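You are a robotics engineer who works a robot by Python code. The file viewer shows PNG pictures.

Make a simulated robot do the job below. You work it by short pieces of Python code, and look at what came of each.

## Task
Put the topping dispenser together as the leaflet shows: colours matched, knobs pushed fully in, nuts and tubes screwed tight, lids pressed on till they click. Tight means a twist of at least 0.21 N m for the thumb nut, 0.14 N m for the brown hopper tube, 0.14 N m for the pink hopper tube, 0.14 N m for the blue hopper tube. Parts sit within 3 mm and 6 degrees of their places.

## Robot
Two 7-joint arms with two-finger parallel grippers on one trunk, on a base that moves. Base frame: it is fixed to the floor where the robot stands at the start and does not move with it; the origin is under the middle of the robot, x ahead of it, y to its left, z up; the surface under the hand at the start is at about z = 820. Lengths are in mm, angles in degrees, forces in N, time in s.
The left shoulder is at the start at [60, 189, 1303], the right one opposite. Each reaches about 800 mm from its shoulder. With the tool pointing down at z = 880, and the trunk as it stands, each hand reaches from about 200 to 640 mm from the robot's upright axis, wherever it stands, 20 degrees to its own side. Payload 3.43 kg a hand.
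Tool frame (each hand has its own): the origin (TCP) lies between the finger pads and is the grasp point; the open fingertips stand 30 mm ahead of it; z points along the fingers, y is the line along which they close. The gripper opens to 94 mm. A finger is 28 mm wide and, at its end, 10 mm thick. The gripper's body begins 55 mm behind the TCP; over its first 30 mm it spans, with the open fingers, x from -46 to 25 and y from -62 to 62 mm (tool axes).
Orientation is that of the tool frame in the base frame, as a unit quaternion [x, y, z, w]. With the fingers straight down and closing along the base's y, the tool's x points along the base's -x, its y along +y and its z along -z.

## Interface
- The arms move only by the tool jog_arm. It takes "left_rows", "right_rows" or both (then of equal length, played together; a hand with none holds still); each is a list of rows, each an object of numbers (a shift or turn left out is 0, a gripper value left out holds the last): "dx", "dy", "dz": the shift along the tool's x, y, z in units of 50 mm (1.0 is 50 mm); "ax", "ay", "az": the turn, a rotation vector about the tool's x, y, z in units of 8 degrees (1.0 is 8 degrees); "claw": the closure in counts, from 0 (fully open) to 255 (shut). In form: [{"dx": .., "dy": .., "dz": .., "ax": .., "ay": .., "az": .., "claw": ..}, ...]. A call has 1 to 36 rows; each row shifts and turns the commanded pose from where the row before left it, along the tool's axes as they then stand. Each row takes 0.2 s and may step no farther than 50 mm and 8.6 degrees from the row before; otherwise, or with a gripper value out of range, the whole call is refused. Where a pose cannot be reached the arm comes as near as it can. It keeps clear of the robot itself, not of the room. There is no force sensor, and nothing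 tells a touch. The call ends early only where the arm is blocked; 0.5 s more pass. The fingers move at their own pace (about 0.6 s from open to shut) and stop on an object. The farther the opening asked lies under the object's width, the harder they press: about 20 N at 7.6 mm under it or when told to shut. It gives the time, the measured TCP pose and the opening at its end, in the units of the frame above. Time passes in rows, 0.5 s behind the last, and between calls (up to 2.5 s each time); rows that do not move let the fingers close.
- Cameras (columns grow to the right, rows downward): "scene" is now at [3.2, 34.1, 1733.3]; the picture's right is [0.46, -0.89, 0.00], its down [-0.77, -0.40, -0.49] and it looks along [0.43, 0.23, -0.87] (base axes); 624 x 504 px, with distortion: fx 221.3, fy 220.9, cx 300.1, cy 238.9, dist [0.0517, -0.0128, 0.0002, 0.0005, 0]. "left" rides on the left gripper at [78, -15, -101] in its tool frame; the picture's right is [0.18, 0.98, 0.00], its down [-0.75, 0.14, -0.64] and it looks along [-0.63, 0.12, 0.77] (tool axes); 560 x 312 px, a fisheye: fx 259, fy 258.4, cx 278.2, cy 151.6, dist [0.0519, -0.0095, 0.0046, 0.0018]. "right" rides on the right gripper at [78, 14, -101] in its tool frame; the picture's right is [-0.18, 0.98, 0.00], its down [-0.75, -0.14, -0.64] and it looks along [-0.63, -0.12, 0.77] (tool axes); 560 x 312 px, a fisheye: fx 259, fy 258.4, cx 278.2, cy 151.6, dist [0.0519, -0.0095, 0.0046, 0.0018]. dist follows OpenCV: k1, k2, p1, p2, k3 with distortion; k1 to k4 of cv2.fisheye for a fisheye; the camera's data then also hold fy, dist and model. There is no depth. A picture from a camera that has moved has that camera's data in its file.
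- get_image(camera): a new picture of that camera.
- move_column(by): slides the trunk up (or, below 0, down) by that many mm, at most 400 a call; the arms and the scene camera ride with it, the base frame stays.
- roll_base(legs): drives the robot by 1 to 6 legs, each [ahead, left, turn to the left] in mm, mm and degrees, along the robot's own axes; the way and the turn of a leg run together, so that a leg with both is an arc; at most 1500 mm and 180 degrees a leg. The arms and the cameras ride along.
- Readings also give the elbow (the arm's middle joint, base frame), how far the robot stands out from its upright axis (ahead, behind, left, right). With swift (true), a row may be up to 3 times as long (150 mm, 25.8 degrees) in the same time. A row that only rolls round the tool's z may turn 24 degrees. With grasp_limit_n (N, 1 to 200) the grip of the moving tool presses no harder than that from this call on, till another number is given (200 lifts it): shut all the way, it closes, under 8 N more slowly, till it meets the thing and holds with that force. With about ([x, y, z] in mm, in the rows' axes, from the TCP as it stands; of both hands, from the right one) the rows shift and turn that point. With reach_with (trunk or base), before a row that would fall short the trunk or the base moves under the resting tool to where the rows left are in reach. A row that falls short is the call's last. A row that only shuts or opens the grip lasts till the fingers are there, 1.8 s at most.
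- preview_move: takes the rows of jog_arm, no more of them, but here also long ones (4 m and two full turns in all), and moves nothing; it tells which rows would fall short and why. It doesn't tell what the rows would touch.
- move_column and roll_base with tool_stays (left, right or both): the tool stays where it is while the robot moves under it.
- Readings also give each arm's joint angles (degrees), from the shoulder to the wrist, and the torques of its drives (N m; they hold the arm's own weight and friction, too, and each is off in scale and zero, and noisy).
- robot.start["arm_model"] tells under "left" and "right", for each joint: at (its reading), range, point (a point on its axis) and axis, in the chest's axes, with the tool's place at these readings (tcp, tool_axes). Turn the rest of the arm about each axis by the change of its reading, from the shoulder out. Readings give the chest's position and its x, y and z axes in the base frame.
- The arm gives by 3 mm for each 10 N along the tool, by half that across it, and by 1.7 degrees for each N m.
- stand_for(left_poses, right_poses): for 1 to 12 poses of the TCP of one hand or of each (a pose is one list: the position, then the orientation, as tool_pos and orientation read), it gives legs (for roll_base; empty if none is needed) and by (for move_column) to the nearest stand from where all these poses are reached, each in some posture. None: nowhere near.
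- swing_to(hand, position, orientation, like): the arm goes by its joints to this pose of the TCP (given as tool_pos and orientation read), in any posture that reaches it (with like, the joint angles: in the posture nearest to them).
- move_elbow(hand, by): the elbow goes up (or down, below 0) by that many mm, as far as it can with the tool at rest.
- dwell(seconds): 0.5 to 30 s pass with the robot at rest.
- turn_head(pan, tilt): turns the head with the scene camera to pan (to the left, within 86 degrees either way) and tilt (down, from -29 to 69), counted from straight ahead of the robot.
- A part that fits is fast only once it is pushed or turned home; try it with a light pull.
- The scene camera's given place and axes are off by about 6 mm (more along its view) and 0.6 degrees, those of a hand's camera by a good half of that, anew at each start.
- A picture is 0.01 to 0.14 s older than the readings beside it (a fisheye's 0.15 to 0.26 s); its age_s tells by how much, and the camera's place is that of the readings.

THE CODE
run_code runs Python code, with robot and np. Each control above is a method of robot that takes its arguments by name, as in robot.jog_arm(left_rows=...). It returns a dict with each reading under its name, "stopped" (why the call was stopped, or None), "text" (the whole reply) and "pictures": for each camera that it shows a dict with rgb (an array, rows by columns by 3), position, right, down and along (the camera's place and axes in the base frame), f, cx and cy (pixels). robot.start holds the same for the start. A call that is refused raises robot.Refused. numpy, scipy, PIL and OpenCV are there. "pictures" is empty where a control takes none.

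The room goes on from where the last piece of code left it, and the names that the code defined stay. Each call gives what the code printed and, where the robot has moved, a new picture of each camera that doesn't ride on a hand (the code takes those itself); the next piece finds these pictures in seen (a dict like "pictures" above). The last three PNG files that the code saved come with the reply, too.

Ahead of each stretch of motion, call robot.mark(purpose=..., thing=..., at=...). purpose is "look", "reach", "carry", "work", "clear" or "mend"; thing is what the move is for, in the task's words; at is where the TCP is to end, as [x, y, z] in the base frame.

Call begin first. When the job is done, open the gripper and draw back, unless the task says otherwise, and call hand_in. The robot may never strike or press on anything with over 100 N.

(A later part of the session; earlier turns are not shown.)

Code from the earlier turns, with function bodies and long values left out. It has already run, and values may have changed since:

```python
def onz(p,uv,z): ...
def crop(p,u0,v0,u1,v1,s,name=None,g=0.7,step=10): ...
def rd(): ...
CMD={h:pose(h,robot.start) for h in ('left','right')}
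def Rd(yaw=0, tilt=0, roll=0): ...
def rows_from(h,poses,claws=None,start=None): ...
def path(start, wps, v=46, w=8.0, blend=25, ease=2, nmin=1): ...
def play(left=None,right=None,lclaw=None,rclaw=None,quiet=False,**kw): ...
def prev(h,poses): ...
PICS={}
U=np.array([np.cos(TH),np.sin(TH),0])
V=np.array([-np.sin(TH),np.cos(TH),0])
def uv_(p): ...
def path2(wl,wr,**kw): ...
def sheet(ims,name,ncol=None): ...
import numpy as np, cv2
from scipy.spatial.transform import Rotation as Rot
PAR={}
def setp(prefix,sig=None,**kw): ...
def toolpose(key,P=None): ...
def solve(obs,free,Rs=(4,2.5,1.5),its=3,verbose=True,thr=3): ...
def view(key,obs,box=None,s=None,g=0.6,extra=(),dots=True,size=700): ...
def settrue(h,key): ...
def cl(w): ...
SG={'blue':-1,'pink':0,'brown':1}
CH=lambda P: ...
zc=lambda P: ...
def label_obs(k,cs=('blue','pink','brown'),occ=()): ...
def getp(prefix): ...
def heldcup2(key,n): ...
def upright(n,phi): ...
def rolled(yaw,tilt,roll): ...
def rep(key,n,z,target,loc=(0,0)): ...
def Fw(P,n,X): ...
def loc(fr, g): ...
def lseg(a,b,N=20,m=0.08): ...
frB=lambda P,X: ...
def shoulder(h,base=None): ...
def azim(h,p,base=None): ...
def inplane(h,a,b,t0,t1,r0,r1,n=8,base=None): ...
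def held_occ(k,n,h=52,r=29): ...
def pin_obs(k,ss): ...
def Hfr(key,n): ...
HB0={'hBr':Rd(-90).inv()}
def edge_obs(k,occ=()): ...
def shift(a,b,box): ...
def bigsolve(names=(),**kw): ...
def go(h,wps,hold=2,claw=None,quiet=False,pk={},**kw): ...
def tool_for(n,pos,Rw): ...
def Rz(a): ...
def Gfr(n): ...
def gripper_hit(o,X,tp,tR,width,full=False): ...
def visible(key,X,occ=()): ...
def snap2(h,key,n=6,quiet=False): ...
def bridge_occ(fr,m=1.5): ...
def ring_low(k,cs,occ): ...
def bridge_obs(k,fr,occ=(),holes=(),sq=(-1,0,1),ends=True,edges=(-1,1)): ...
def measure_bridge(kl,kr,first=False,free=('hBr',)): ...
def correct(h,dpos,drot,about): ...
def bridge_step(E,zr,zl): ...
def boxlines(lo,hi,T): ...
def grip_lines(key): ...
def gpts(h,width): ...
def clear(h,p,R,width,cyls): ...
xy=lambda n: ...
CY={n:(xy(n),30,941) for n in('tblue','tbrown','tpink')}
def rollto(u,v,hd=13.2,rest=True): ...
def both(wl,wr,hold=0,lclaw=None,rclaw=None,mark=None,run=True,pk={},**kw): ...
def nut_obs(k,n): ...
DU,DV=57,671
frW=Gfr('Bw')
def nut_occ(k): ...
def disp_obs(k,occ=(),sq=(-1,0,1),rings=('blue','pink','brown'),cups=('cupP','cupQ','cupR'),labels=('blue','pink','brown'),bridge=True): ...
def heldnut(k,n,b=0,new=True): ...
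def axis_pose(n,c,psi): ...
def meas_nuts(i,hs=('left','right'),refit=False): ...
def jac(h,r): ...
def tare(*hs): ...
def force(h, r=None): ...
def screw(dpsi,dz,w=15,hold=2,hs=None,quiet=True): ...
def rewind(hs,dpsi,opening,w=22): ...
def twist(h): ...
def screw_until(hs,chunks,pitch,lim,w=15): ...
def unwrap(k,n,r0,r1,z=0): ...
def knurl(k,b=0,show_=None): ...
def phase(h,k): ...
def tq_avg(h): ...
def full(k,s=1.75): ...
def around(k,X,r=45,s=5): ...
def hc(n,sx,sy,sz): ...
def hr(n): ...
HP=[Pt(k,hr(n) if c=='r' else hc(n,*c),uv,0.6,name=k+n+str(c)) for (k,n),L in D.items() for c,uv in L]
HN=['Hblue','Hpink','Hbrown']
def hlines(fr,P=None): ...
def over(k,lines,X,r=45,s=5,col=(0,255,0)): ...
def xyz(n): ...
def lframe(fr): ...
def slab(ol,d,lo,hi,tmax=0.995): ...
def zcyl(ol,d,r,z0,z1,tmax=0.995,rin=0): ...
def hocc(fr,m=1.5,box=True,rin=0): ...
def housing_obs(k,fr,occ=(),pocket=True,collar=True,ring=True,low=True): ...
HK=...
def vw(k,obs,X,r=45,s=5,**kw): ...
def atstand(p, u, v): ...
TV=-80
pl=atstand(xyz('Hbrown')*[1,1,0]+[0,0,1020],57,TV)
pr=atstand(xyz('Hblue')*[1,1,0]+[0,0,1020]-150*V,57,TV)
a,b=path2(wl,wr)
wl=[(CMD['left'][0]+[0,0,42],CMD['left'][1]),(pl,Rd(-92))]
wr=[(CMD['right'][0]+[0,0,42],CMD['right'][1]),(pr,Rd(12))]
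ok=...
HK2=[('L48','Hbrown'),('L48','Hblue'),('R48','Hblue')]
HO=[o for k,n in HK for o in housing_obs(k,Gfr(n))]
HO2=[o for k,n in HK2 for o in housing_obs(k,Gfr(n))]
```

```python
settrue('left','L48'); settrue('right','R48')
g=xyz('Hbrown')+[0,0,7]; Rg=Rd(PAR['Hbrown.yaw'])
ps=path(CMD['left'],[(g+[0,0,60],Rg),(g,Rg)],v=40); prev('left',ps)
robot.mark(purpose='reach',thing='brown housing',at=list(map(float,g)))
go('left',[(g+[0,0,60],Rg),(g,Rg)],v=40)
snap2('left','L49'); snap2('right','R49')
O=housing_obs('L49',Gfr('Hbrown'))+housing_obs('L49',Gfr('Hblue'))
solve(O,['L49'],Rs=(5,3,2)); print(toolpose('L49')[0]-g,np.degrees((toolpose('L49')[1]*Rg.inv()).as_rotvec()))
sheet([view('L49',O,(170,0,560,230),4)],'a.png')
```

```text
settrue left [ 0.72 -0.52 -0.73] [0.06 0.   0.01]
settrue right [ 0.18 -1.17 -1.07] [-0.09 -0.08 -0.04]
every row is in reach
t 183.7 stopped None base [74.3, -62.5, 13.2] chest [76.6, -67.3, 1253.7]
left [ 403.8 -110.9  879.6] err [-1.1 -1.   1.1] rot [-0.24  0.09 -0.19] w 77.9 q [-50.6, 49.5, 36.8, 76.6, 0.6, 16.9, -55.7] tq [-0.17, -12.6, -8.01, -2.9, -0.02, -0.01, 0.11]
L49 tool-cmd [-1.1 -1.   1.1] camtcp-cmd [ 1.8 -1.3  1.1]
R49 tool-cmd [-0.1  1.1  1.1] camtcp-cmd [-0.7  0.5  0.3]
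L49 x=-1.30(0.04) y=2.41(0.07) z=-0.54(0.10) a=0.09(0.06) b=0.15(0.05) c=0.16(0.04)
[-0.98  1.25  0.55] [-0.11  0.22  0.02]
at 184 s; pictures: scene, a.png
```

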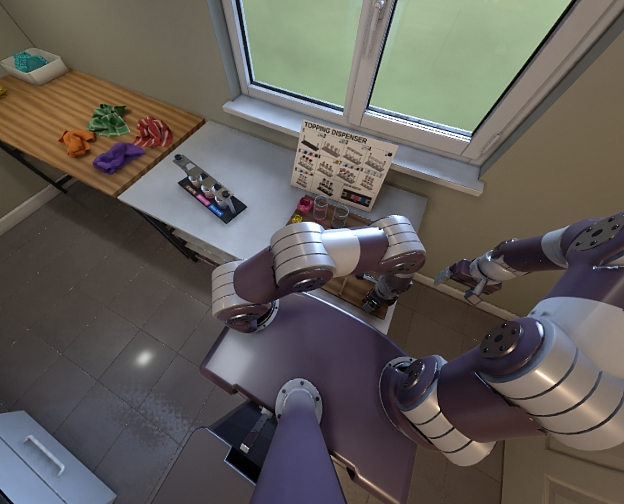

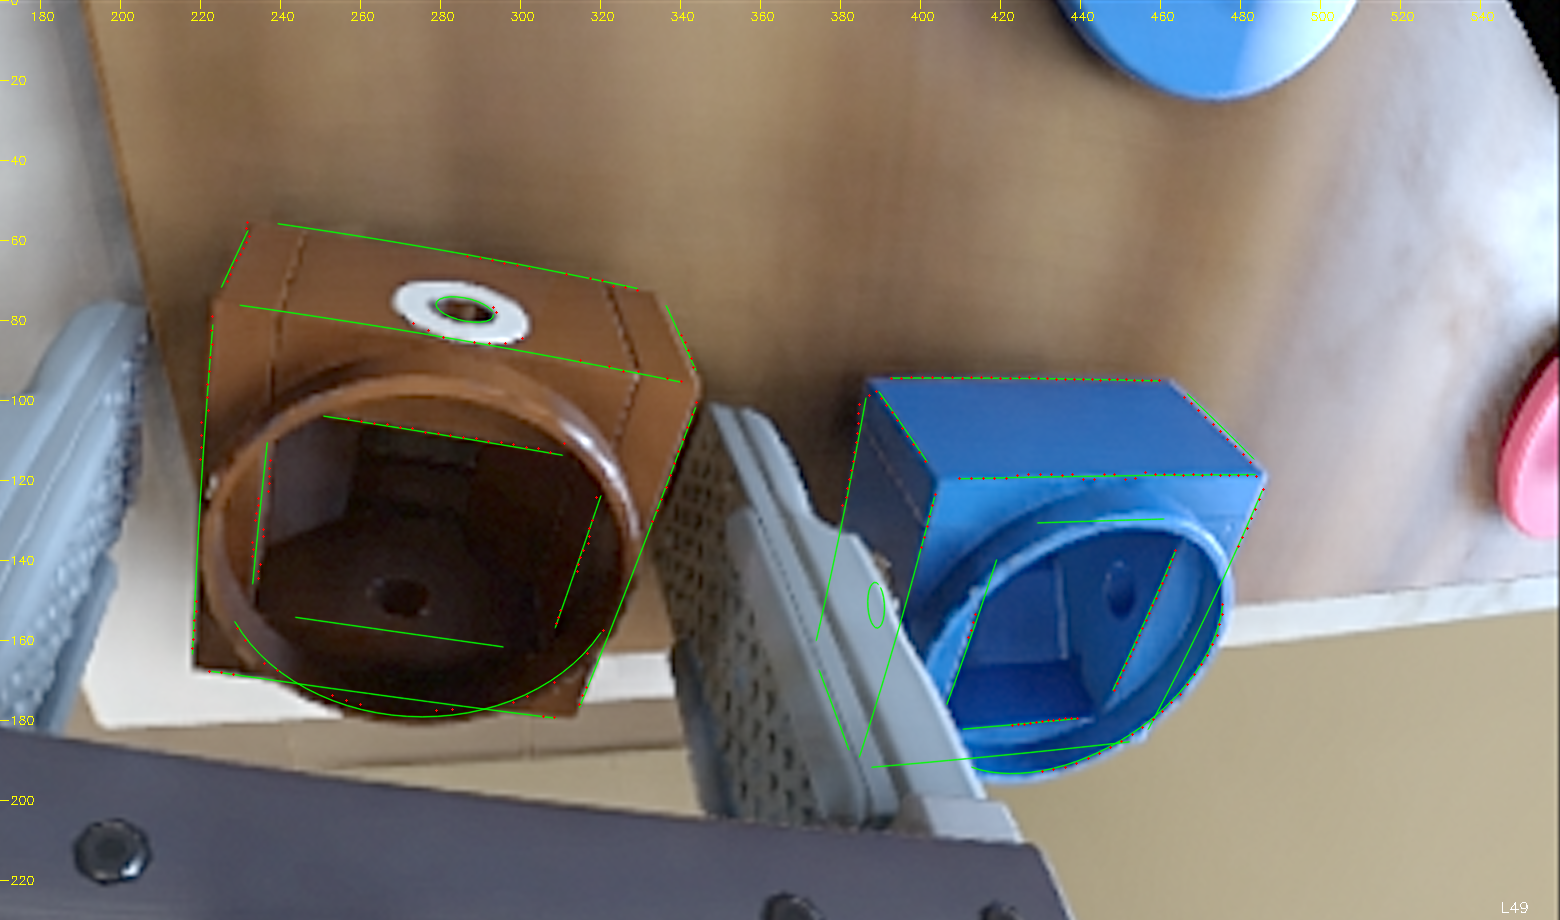

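```python
robot.mark(purpose='reach',thing='brown housing',at=list(map(float,g)))
r=play(left=[CMD['left']],lclaw=[255])
snap2('left','L50')
def station(c,z,x=0): return frW(PAR,np.array([[x,SG[c]*PAR['Bm.pitch'],0]]))[0]*[1,1,0]+[0,0,z]
BY=PAR['Bw.yaw']; print(SG,getp('Bw'),getp('Bm'),getp('Dm'))
pl=atstand(station('brown',1035),DU,DV)
a=path(CMD['left'],[(g+[0,0,125],Rg),(pl,Rd(BY))],v=40,blend=50)
gb=xyz('Hblue')+[0,0,7]; Rb=Rd(PAR['Hblue.yaw'])
b=[CMD['right']]*7+path(CMD['right'],[(gb+[0,0,70],Rb),(gb,Rb)],v=36,blend=30)
n=max(len(a),len(b))+2; a+=[a[-1]]*(n-len(a)); b+=[b[-1]]*(n-len(b))
for x,y in zip(a,b): print(np.round(x[0]),np.round(y[0]),round(np.linalg.norm(x[0]-y[0])),clear('left',*x,56,CY))
print(robot.preview_move(left_rows=rows_from('left',a),right_rows=rows_from('right',b))['text'])
```

```text
t 184.8 stopped None base [74.3, -62.5, 13.2] chest [76.6, -67.2, 1253.7]
left [ 405.3 -108.7  880.1] err [0.4 1.2 1.6] rot [ 0.01  0.32 -0.27] w 55.4 q [-50.5, 49.5, 36.7, 76.6, 0.7, 17.2, -56.0] tq [-0.21, -12.81, -8.26, -2.91, -0.07, -0.03, 0.14]
L50 tool-cmd [0.4 1.2 1.6] camtcp-cmd [ 2.4 -1.3  0.7]
{'blue': -1, 'pink': 0, 'brown': 1} x=344.89 y=768.21 z=948.40 yaw=-0.35 a=-0.04 b=-0.00 hw=28.58 hl=179.80 hs=21.37 hsy=21.36 t=5.68 rh=4.05 pitch=95.24 py=165.30 pitch=95.28 ro=28.81 ri=24.07 zr=836.18 zb=831.25 py=165.33 px=-0.00 rp=8.98 zp=943.14 rs=3.95 zs=958.71 hx=63.26 hx2=63.78 hy=183.86 l0=-60.38 l1=-36.41 lw=43.11 zt=819.70 zo=835.00
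[ 405. -110.  892.] [ 537. -260. 1025.] 241 {'tblue': 139.8, 'tbrown': 254.8, 'tpink': 319.7, 'lbrown': 181.0}
[ 405. -110.  918.] [ 537. -260. 1025.] 228 {'tblue': 151.8, 'tbrown': 262.1, 'tpink': 325.5, 'lbrown': 186.2}
[ 405. -110.  957.] [ 537. -260. 1025.] 212 {'tblue': 172.6, 'tbrown': 277.2, 'tpink': 337.8, 'lbrown': 199.2}
[ 407. -105.  987.] [ 537. -260. 1025.] 206 {'tblue': 179.5, 'tbrown': 287.0, 'tpink': 345.8, 'lbrown': 210.2}
[ 413.  -93. 1004.] [ 537. -260. 1025.] 210 {'tblue': 164.8, 'tbrown': 276.5, 'tpink': 347.3, 'lbrown': 209.3}
[ 422.  -73. 1008.] [ 537. -260. 1025.] 220 {'tblue': 141.4, 'tbrown': 253.0, 'tpink': 331.9, 'lbrown': 198.6}
[ 432.  -53. 1011.] [ 537. -260. 1025.] 233 {'tblue': 117.8, 'tbrown': 229.2, 'tpink': 306.8, 'lbrown': 189.3}
[ 441.  -32. 1014.] [ 535. -250. 1020.] 238 {'tblue': 96.0, 'tbrown': 206.7, 'tpink': 282.6, 'lbrown': 180.1}
[ 451.  -12. 1016.] [ 530. -230. 1010.] 233 {'tblue': 76.8, 'tbrown': 185.5, 'tpink': 259.5, 'lbrown': 172.6}
[ 460.    9. 1019.] [ 523. -200.  994.] 220 {'tblue': 62.0, 'tbrown': 165.9, 'tpink': 237.2, 'lbrown': 168.8}
[ 470.   29. 1022.] [ 516. -171.  979.] 209 {'tblue': 53.8, 'tbrown': 147.4, 'tpink': 216.0, 'lbrown': 168.6}
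[ 479.   49. 1024.] [ 510. -141.  963.] 202 {'tblue': 53.3, 'tbrown': 126.8, 'tpink': 195.9, 'lbrown': 171.6}
[ 489.   70. 1027.] [ 504. -118.  943.] 206 {'tblue': 56.0, 'tbrown': 108.4, 'tpink': 176.1, 'lbrown': 176.6}
[ 499.   90. 1030.] [ 503. -111.  913.] 233 {'tblue': 58.7, 'tbrown': 93.3, 'tpink': 154.5, 'lbrown': 177.0}
[ 508.  111. 1032.] [ 503. -111.  890.] 264 {'tblue': 61.3, 'tbrown': 82.7, 'tpink': 134.3, 'lbrown': 176.0}
[ 515.  124. 1034.] [ 503. -111.  878.] 283 {'tblue': 63.1, 'tbrown': 78.3, 'tpink': 122.0, 'lbrown': 176.8}
[ 518.  131. 1035.] [ 503. -111.  878.] 289 {'tblue': 64.0, 'tbrown': 77.0, 'tpink': 116.3, 'lbrown': 177.8}
[ 518.  131. 1035.] [ 503. -111.  878.] 289 {'tblue': 64.0, 'tbrown': 77.0, 'tpink': 116.3, 'lbrown': 177.8}
[ 518.  131. 1035.] [ 503. -111.  878.] 289 {'tblue': 64.0, 'tbrown': 77.0, 'tpink': 116.3, 'lbrown': 177.8}
every row is in reach
at 185 s; pictures: scene
```

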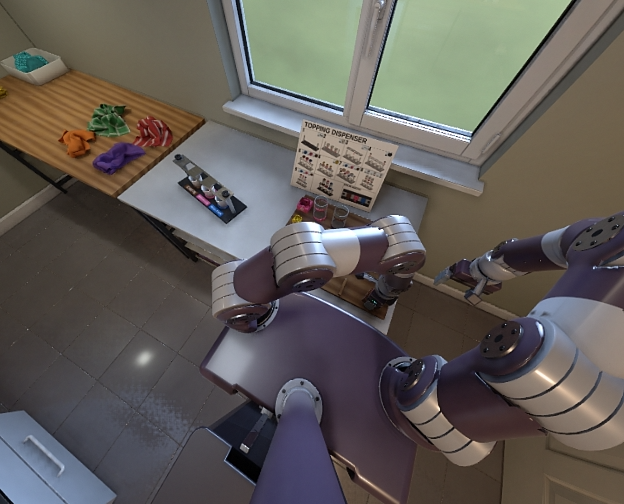

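```python
robot.mark(purpose='reach',thing='blue housing',at=list(map(float,gb)))
r=play(left=a,right=b)
snap2('left','L51'); snap2('right','R51')
O=housing_obs('R51',Gfr('Hblue'))
solve(O,['R51'],Rs=(5,3,2)); print(toolpose('R51')[0]-gb,np.degrees((toolpose('R51')[1]*Rb.inv()).as_rotvec()))
sheet([view('R51',O,(170,30,400,220),4),crop(PICS['L51'],170,30,400,220,4)],'a.png')
```

```text
t 189.4 stopped None base [74.3, -62.5, 13.2] chest [76.5, -66.0, 1254.8]
left [ 517.9  131.5 1035.1] err [0.2 0.3 0.1] rot [-0.23  0.   -0.22] w 55.4 q [-12.9, 31.2, 29.0, 83.8, 0.4, 35.9, -0.9] tq [-0.12, -12.54, -9.43, -4.19, 0.05, -0.09, 0.05]
right [ 502.5 -110.8  879.7] err [-0.4  0.7  1.3] rot [-0.14  0.22  0.01] w 78.3 q [-8.1, 44.2, 41.2, 85.5, -0.3, 9.2, 9.4] tq [-1.69, -8.57, -7.02, -2.9, 0.18, 0.26, 0.0]
L51 tool-cmd [0.2 0.3 0.1] camtcp-cmd [ 2.  -0.4  1.1]
R51 tool-cmd [-0.4  0.7  1.3] camtcp-cmd [ 0.3  0.1 -0.2]
R51 x=-0.68(0.08) y=1.15(0.05) z=-0.12(0.12) a=0.01(0.07) b=-0.11(0.06) c=0.00(0.06)
[-0.76  1.57  0.46] [-0.18  0.08 -0.02]
at 189 s; pictures: scene, a.png
```

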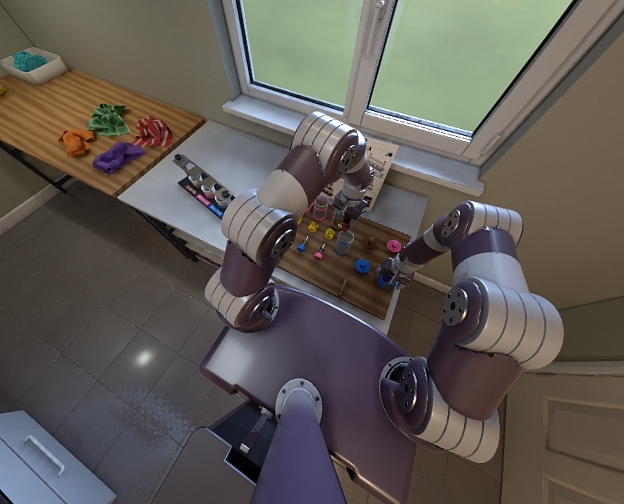

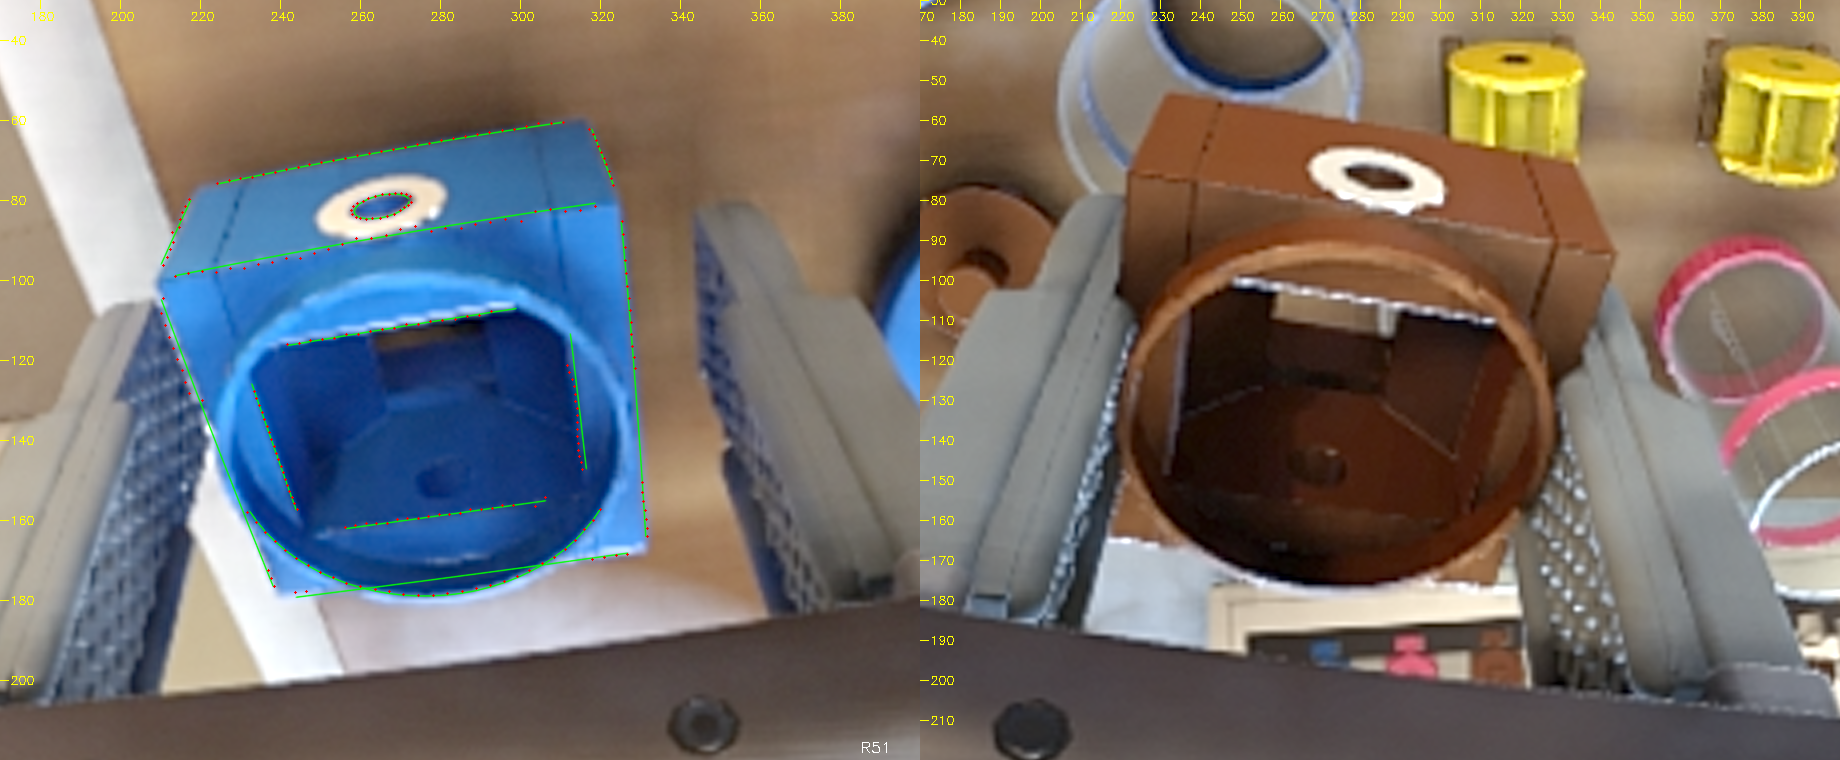

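```python
r=play(right=[CMD['right']],rclaw=[255]); snap2('right','R52')
pr=atstand(station('blue',1035),DU,DV)
ps=path(CMD['right'],[(gb+[0,0,90],Rb),(pr,Rd(BY))],v=40,blend=50)
if 54<r['right_gripper_width']<58 and 'every row' in prev('right',ps)['text']:
    robot.mark(purpose='carry',thing='brown and blue housings',at=list(map(float,station('blue',983))))
    r=play(right=ps)
    if not r['stopped']:
        rollto(DU,DV); snap2('left','L53'); snap2('right','R53')
        sheet([full('L53'),full('R53')],'a.png')
```

```text
t 190.4 stopped None base [74.3, -62.5, 13.2] chest [76.5, -66.0, 1254.7]
right [ 502.4 -111.1  879.9] err [-0.5  0.4  1.5] rot [ 0.24 -0.09  0.01] w 55.1 q [-7.9, 44.0, 41.4, 85.7, 1.1, 8.6, 7.9] tq [-1.77, -8.84, -7.05, -3.36, 0.13, 0.17, 0.02]
R52 tool-cmd [-0.5  0.4  1.5] camtcp-cmd [0.5 0.1 0.1]
every row is in reach
t 192.4 stopped None base [74.3, -62.5, 13.2] chest [76.3, -65.9, 1254.7]
right [ 515.3  -57.7 1034.9] err [-1.2  0.7 -0.1] rot [-0.11 -0.11  0.01] w 55.1 q [-14.9, 24.3, 31.7, 94.0, -0.3, 29.8, 28.5] tq [-1.59, -7.56, -8.33, -5.29, 0.25, 0.12, -0.01]
at [ 58. -80.] heading 13.07
t 197.1 stopped None base [-100.0, 658.0, 13.3] chest [-96.9, 660.1, 1254.5]
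left [ 342.1  859.2 1035.4] err [0. 0. 0.] rot [0. 0. 0.] w 55.4 q [-13.0, 31.2, 29.0, 83.8, 0.4, 35.9, -0.8] tq [0.02, -12.4, -9.48, -4.36, 0.03, -0.05, 0.09]
right [ 342.4  671.3 1035.2] err [0. 0. 0.] rot [0. 0. 0.] w 55.1 q [-14.8, 24.4, 31.7, 94.0, -0.3, 29.9, 28.4] tq [-1.92, -8.03, -8.63, -5.32, 0.24, 0.19, -0.03]
at [ 54. 664.] heading 13.33
L53 tool-cmd [0. 0. 0.] camtcp-cmd [ 2.9 -0.2  1.3]
R53 tool-cmd [0. 0. 0.] camtcp-cmd [ 1.4 -1.   1.4]
at 197 s; pictures: scene, a.png
```

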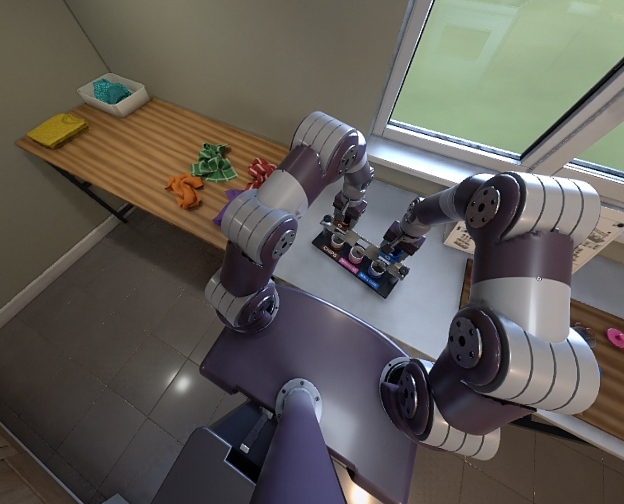

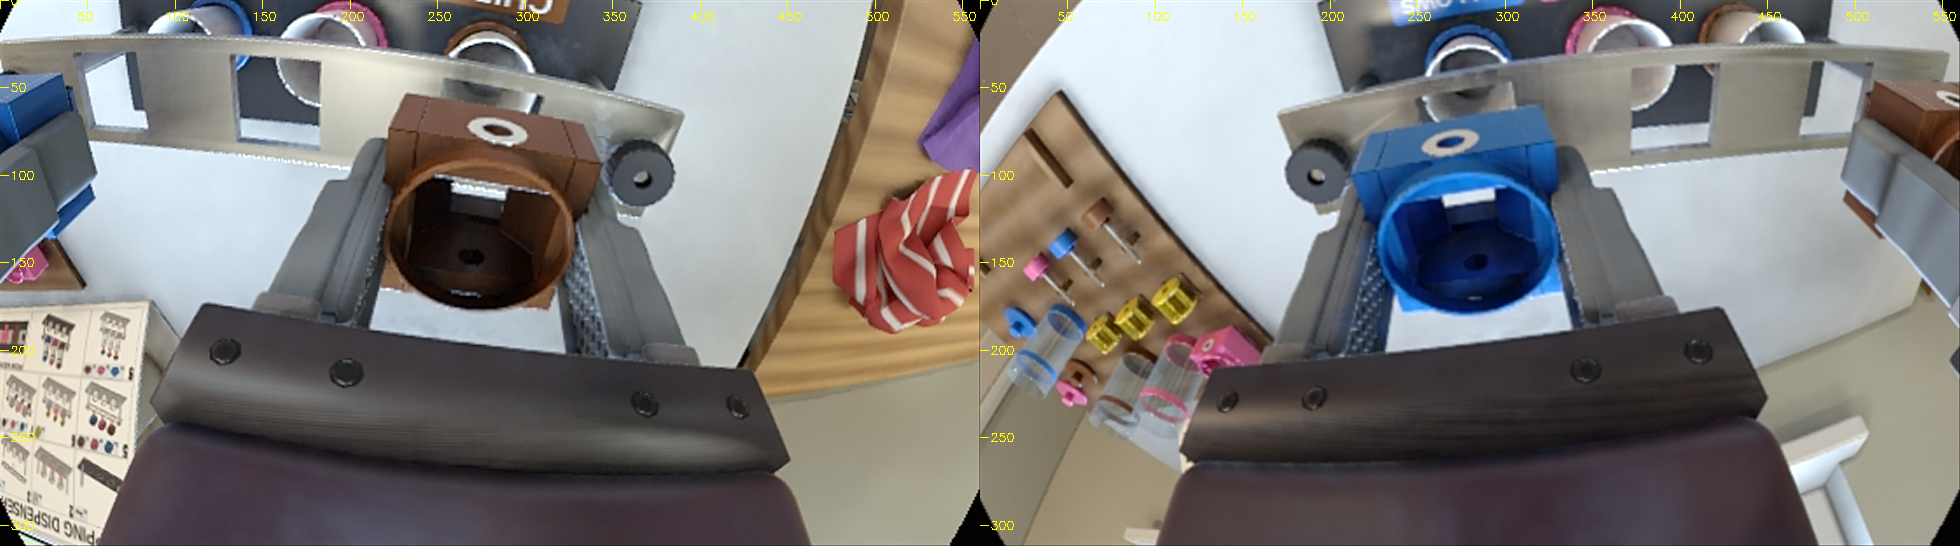

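```python
for n in ('hbrown','hblue','hpink'):
    HB0[n]=Rd(0).inv(); setp(n,x=(0,3),y=(0,1),z=(7.5,2),a=(0,0.3),b=(0,0.7),c=(0,0.3))
PAR['hbrown.x']=-1.2; PAR['hblue.x']=-0.4
def held_obs(ks,n): return [o for k in ks for o in housing_obs(k,Hfr(k,n))]
O1=held_obs(['L50','L51','L53'],'hbrown'); O2=held_obs(['R52','R53'],'hblue')
solve(O1+O2,['hbrown','hblue'],Rs=(4,3,2))
O3=housing_obs('L49',Gfr('Hbrown'))+housing_obs('L49',Gfr('Hblue'))+housing_obs('R51',Gfr('Hblue'))
solve(O1+O2+O3+HO+HO2,['hbrown','hblue','L49','R51','L48','R48','Hm.hx','Hm.hy','Hm.h','Hm.px','Hm.py','Hm.zr','Hm.zc','Hm.ri','Hm.rh']+HN,Rs=(2,1.5))
sheet([view(k,O1+O2,(200,45,355,190),4) for k in ['L50','L51','L53','R52','R53']],'a.png',3)
```

```text
hbrown x=-0.15(0.05) y=0.19(0.04) z=7.86(0.08) a=-0.18(0.19) b=0.22(0.09) c=-0.30(0.10)
hblue x=-0.65(0.06) y=-0.31(0.05) z=7.65(0.10) a=-0.22(0.21) b=0.19(0.11) c=0.47(0.12)
hbrown x=0.02(0.10) y=0.18(0.04) z=7.86(0.14) a=-0.26(0.20) b=-0.14(0.11) c=-0.30(0.10)
hblue x=-0.62(0.11) y=-0.32(0.05) z=7.72(0.16) a=-0.19(0.22) b=0.22(0.13) c=0.47(0.12)
L49 x=-1.22(0.12) y=2.67(0.15) z=-0.81(0.19) a=0.06(0.06) b=0.04(0.06) c=0.06(0.05)
R51 x=-0.85(0.13) y=1.07(0.14) z=0.21(0.22) a=0.01(0.07) b=-0.10(0.07) c=0.02(0.06)
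L48 x=-0.23(0.23) y=0.40(0.24) z=-0.82(0.36) a=0.04(0.07) b=0.04(0.07) c=0.03(0.06)
R48 x=0.41(0.29) y=-0.99(0.40) z=-0.61(0.54) a=-0.03(0.07) b=-0.01(0.07) c=-0.02(0.07)
Hm.hx =28.07(0.04)
Hm.hy =28.10(0.04)
Hm.h =27.90(0.09)
Hm.px =15.92(0.04)
Hm.py =20.47(0.04)
Hm.zr =-8.53(0.16)
Hm.zc =7.11(0.16)
Hm.ri =24.82(0.13)
Hm.rh =3.68(0.10)
Hblue x=502.80(0.11) y=-111.51(0.13) z=871.48(0.20) yaw=11.95(0.09) a=-0.00(0.01) b=0.00(0.01)
Hpink x=577.01(0.14) y=362.34(0.12) z=871.10(0.19) yaw=12.70(0.27) a=0.00(0.01) b=0.00(0.01)
Hbrown x=405.08(0.11) y=-109.89(0.16) z=871.44(0.21) yaw=-92.35(0.12) a=-0.00(0.01) b=-0.00(0.01)
at 197 s; pictures: a.png
```

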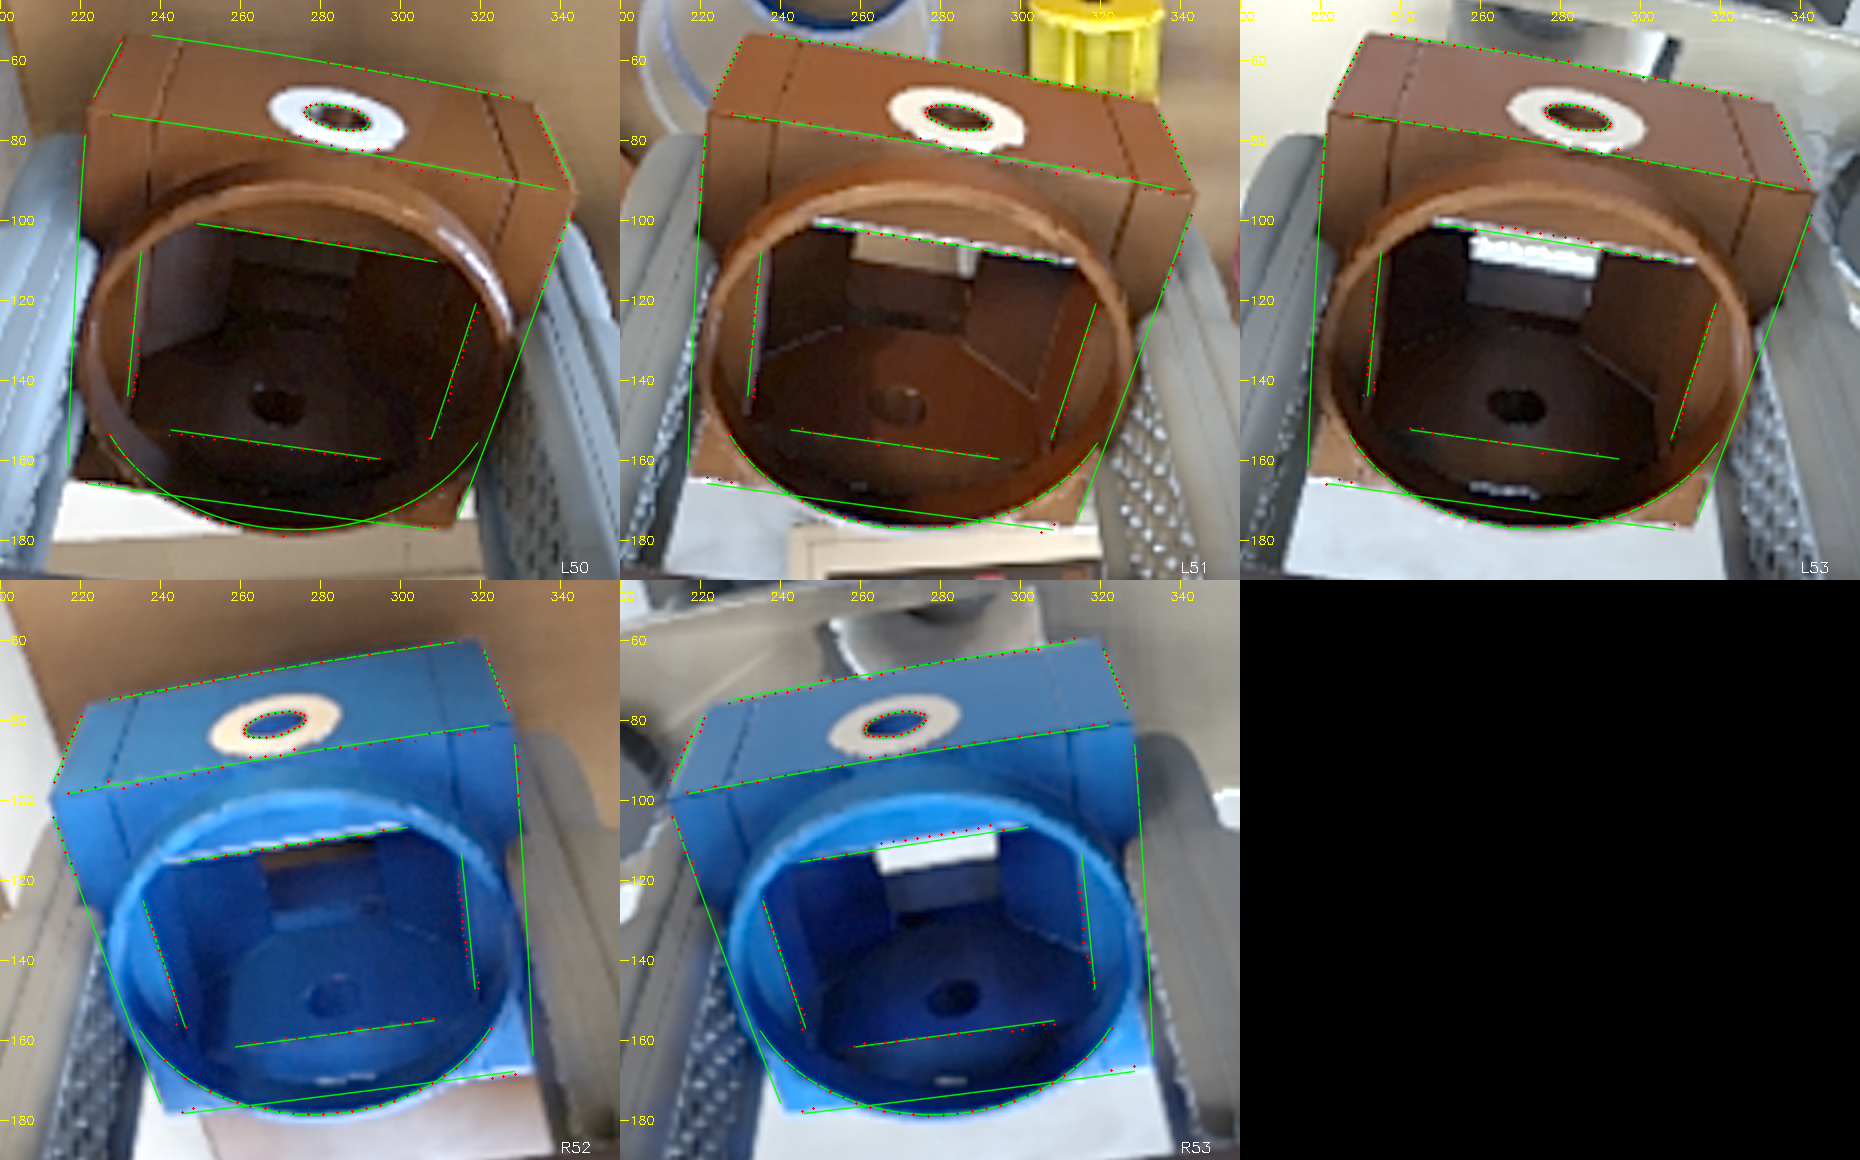

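```python
def nutocc(): return [(frW(PAR,np.array([[0,s*165.3,0]]))[0][:2],16.5,948,967) for s in(-1,1)]
def wrot(fr): O,M=lframe(fr); return Rot.from_matrix(M.T)
def hous_err(k,n,c):
    fr=Hfr(k,n); O,M=lframe(frW); sp=fr(PAR,np.array([[0,0,-41.3]]))[0]; e=M@(sp-O)-[0,SG[c]*PAR['Bm.pitch'],0]
    rv=np.degrees((wrot(fr)*wrot(frW).inv()).as_rotvec()); print(k,c,'spigot end - hole',np.round(e,2),'rot',np.round(rv,2),'true-cmd',np.round(toolpose(k)[0]-PICS[k]['cmd'][0],2)); return e,rv,sp
def meas_h(i,held,placed=(),hs=None):
    ks={h:h[0].upper()+str(i) for h in held}; E={}; ims=[]
    for h,k in ks.items():
        if k not in PICS: snap2(h,k,quiet=True)
    oc=nutocc()+[hocc(Hfr(ks[h],'h'+c),2) for h,c in held.items()]+[hocc(Gfr('W'+c),2) for c in placed]
    for h,k in ks.items():
        O=disp_obs(k,oc)
        for c in placed: O+=housing_obs(k,Gfr('W'+c),occ=[hocc(Hfr(ks[h2],'h'+c2),2) for h2,c2 in held.items()]+[hocc(Gfr('W'+c2),2) for c2 in placed if c2!=c])
        solve(O,[k],Rs=(5,3,2,1.5),verbose=False); PICS[k]['obs']=O; E[h]=hous_err(k,'h'+held[h],held[h])
        ims.append(view(k,O,(0,0,560,190),3.4))
    sheet(ims,'a.png',1); return E
HELD={'left':'brown','right':'blue'}
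E=meas_h(53,HELD)
```

```text
L53 brown spigot end - hole [-2.05 -1.95 37.51] rot [ 0.08 -0.16  0.53] true-cmd [ 1.21  2.16 -0.4 ]
R53 blue spigot end - hole [-0.86 -1.36 38.27] rot [ 0.03  0.14 -0.05] true-cmd [0.5  0.69 0.55]
at 197 s; pictures: a.png
```

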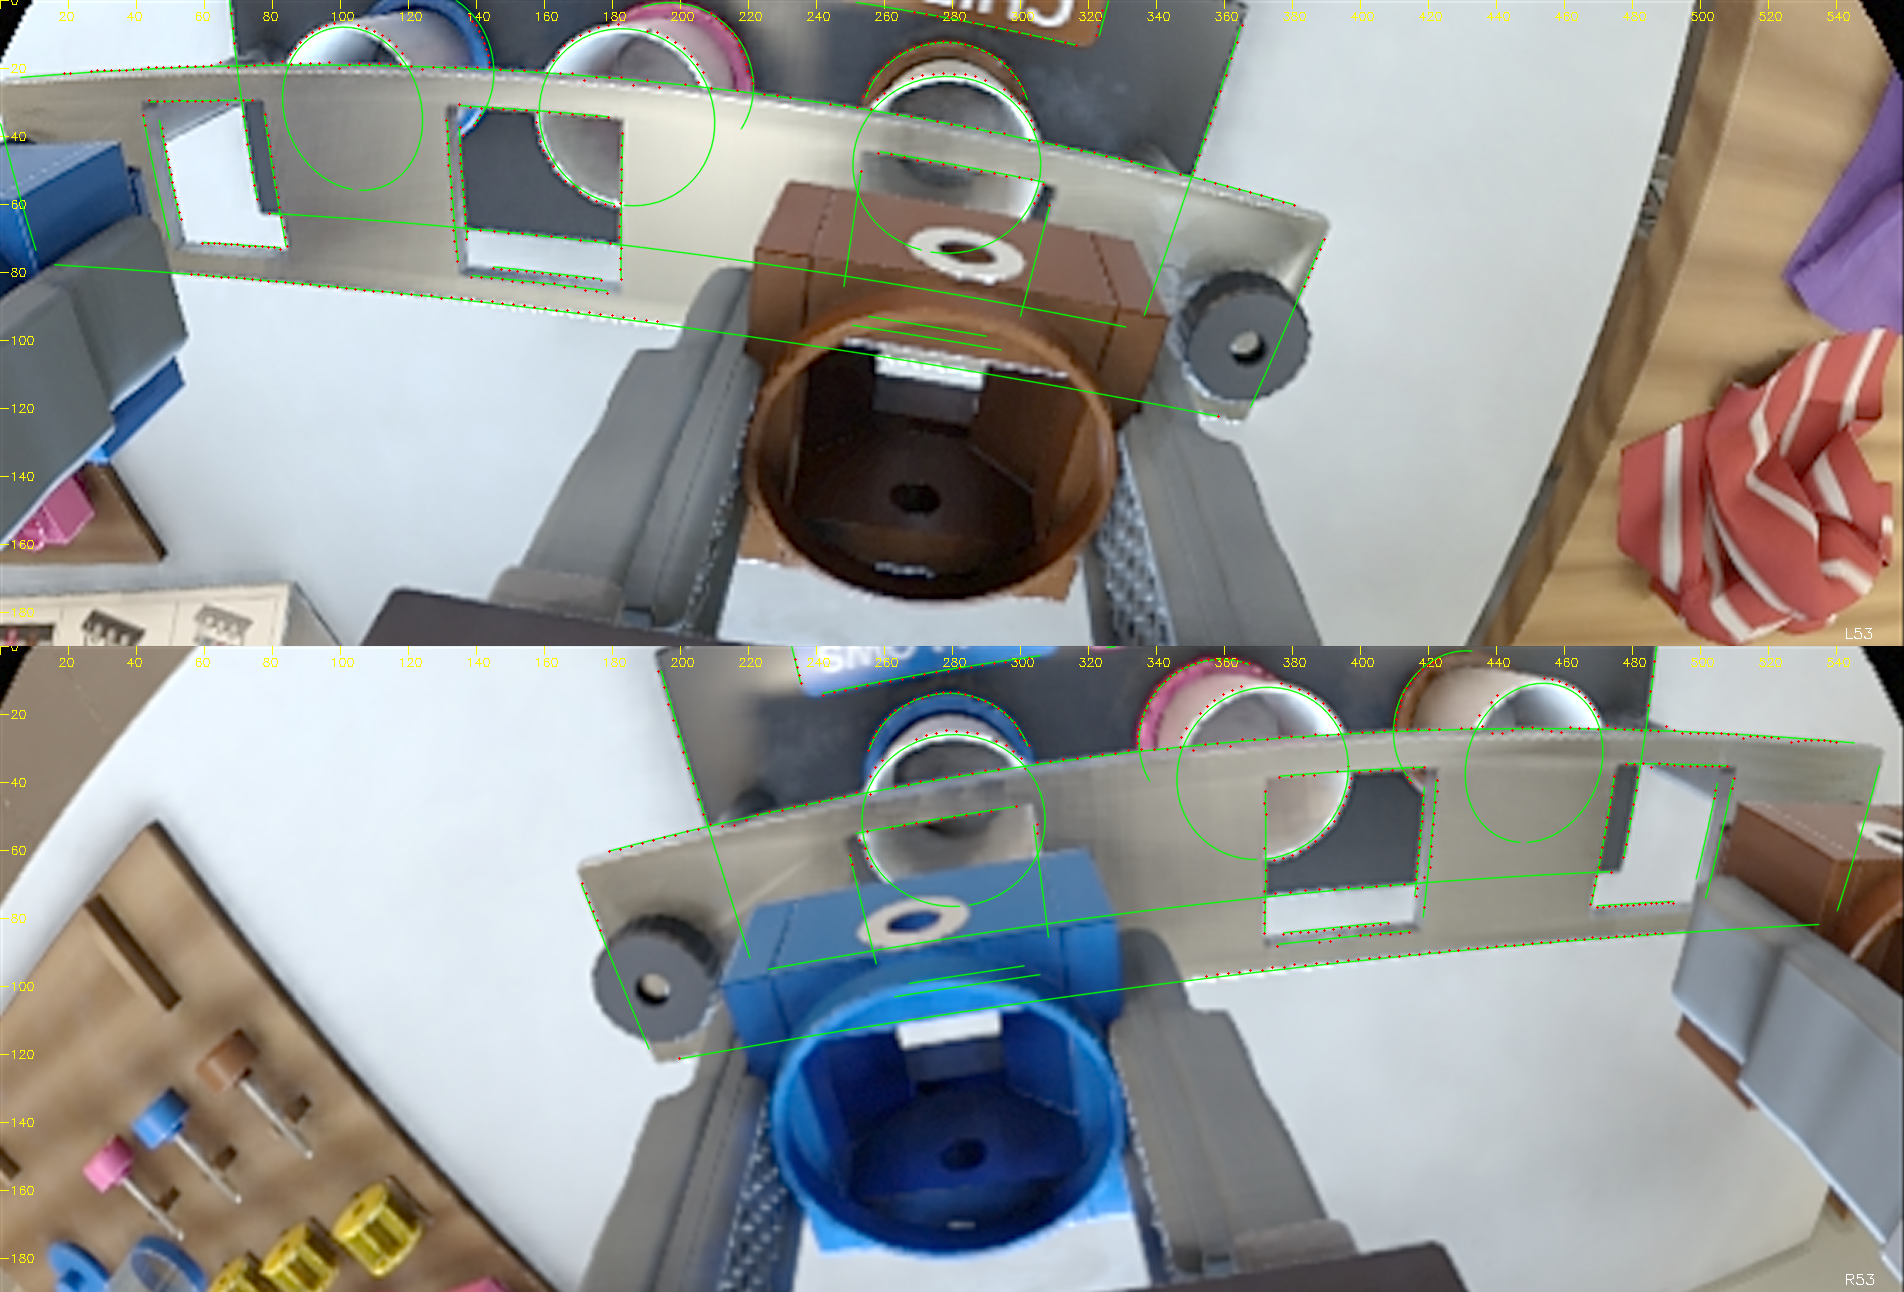

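```python
def hstep(h,E,z,gain=1.0):
    e,rv,sp=E[h]; O,M=lframe(frW); return correct(h,M.T@np.array([-gain*e[0],-gain*e[1],z-e[2]]),-gain*rv,sp)
tl,tr=hstep('left',E,3),hstep('right',E,3)
both([tl],[tr],hold=2,v=18,mark=('carry','brown and blue housings',tl[0]))
E=meas_h(54,HELD); tare()
```

```text
4 every row is in reach
t 198.3 stopped None base [-100.0, 658.0, 13.3] chest [-96.6, 660.3, 1254.5]
left [ 344.6  863.2 1000.6] err [ 0.3  2.  -0.3] rot [ 0.07 -0.27  0.07] w 55.4 q [-12.7, 35.8, 30.3, 81.5, 0.4, 32.4, -1.7] tq [0.14, -13.21, -9.43, -4.01, 0.01, -0.02, 0.09]
right [ 343.4  671.6 1000.7] err [ 0.3 -1.1  0.8] rot [ 0.03  0.14 -0.05] w 55.2 q [-15.1, 29.2, 33.5, 91.6, -0.4, 25.6, 28.7] tq [-1.87, -8.17, -8.55, -5.17, 0.21, 0.26, -0.01]
L54 brown spigot end - hole [-0.17 -0.53  3.05] rot [ 0.08 -0.04  0.03] true-cmd [ 1.02  1.55 -0.36]
R54 blue spigot end - hole [-0.95  0.22  2.48] rot [ 0.05  0.2  -0.09] true-cmd [-0.28  0.87  0.03]
at 198 s; pictures: scene, a.png
```

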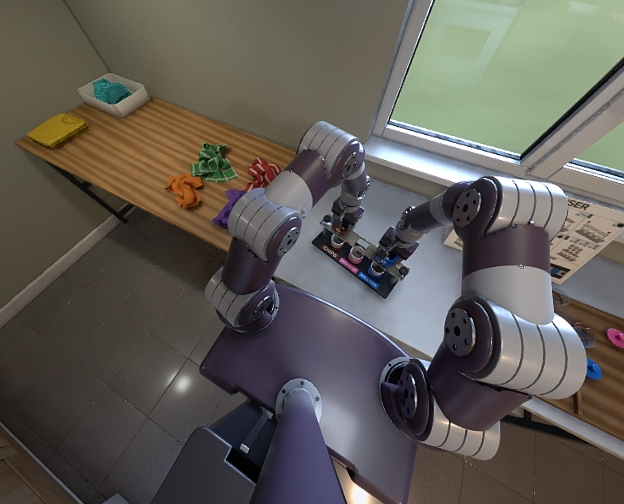

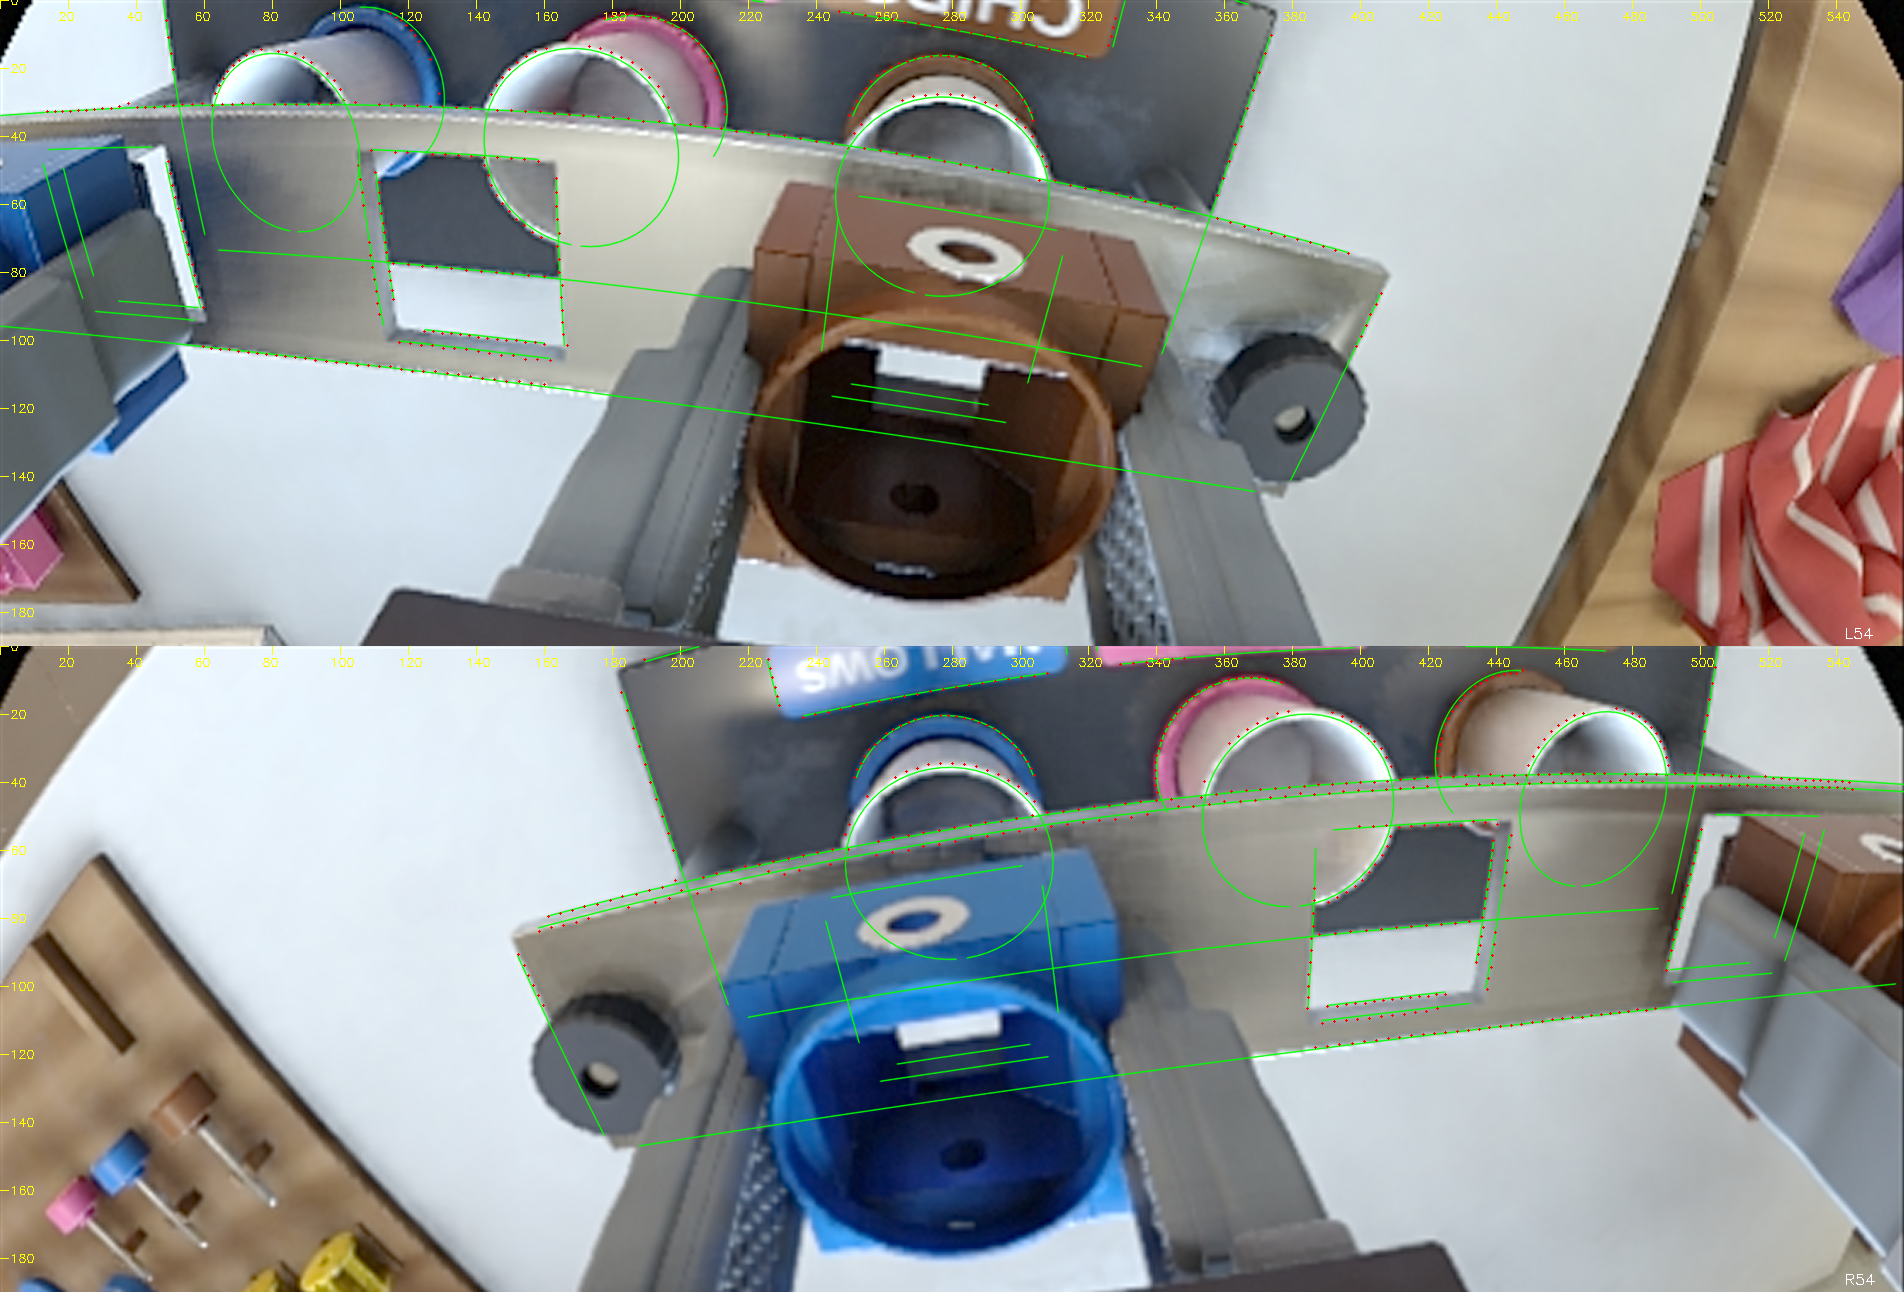

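```python
wl=[hstep('left',E,1.5),hstep('left',E,-5)]; wr=[hstep('right',E,1.5),hstep('right',E,-5)]
both(wl,wr,hold=2,v=2.5,blend=0.5,ease=0,mark=('carry','brown and blue housings',wl[1][0]))
E=meas_h(55,HELD); force('left'); force('right')
```

```text
6 every row is in reach
t 199.5 stopped None base [-100.0, 658.0, 13.3] chest [-96.7, 660.3, 1254.5]
left [345.5 862.5 991.7] err [ 1.   0.7 -1.2] rot [ 0.15 -0.32  0.1 ] w 55.4 q [-12.6, 36.9, 30.5, 80.9, 0.4, 31.7, -1.7] tq [-0.21, -13.27, -9.41, -4.15, 0.02, -0.05, 0.1]
right [344.3 673.6 993.6] err [0.4 1.1 1.2] rot [ 0.09  0.34 -0.14] w 55.2 q [-14.9, 30.3, 33.8, 90.9, -0.4, 24.9, 28.6] tq [-2.01, -8.97, -8.21, -4.51, 0.23, 0.21, 0.02]
L55 brown spigot end - hole [ 0.3   0.64 -5.4 ] rot [0.17 0.03 0.06] true-cmd [ 1.35  2.04 -0.76]
R55 blue spigot end - hole [ 0.77  0.16 -5.04] rot [-0.    0.21 -0.13] true-cmd [ 0.67  1.03 -0.  ]
left F [ 0.3 -0.5 -0.1] M [0.06 0.01 0.  ] tq7 0.1 q7 -1.7
right F [-1.4 -0.5  0.5] M [ 0.1  -0.24 -0.02] tq7 0.02 q7 28.6
at 200 s; pictures: scene, a.png
```

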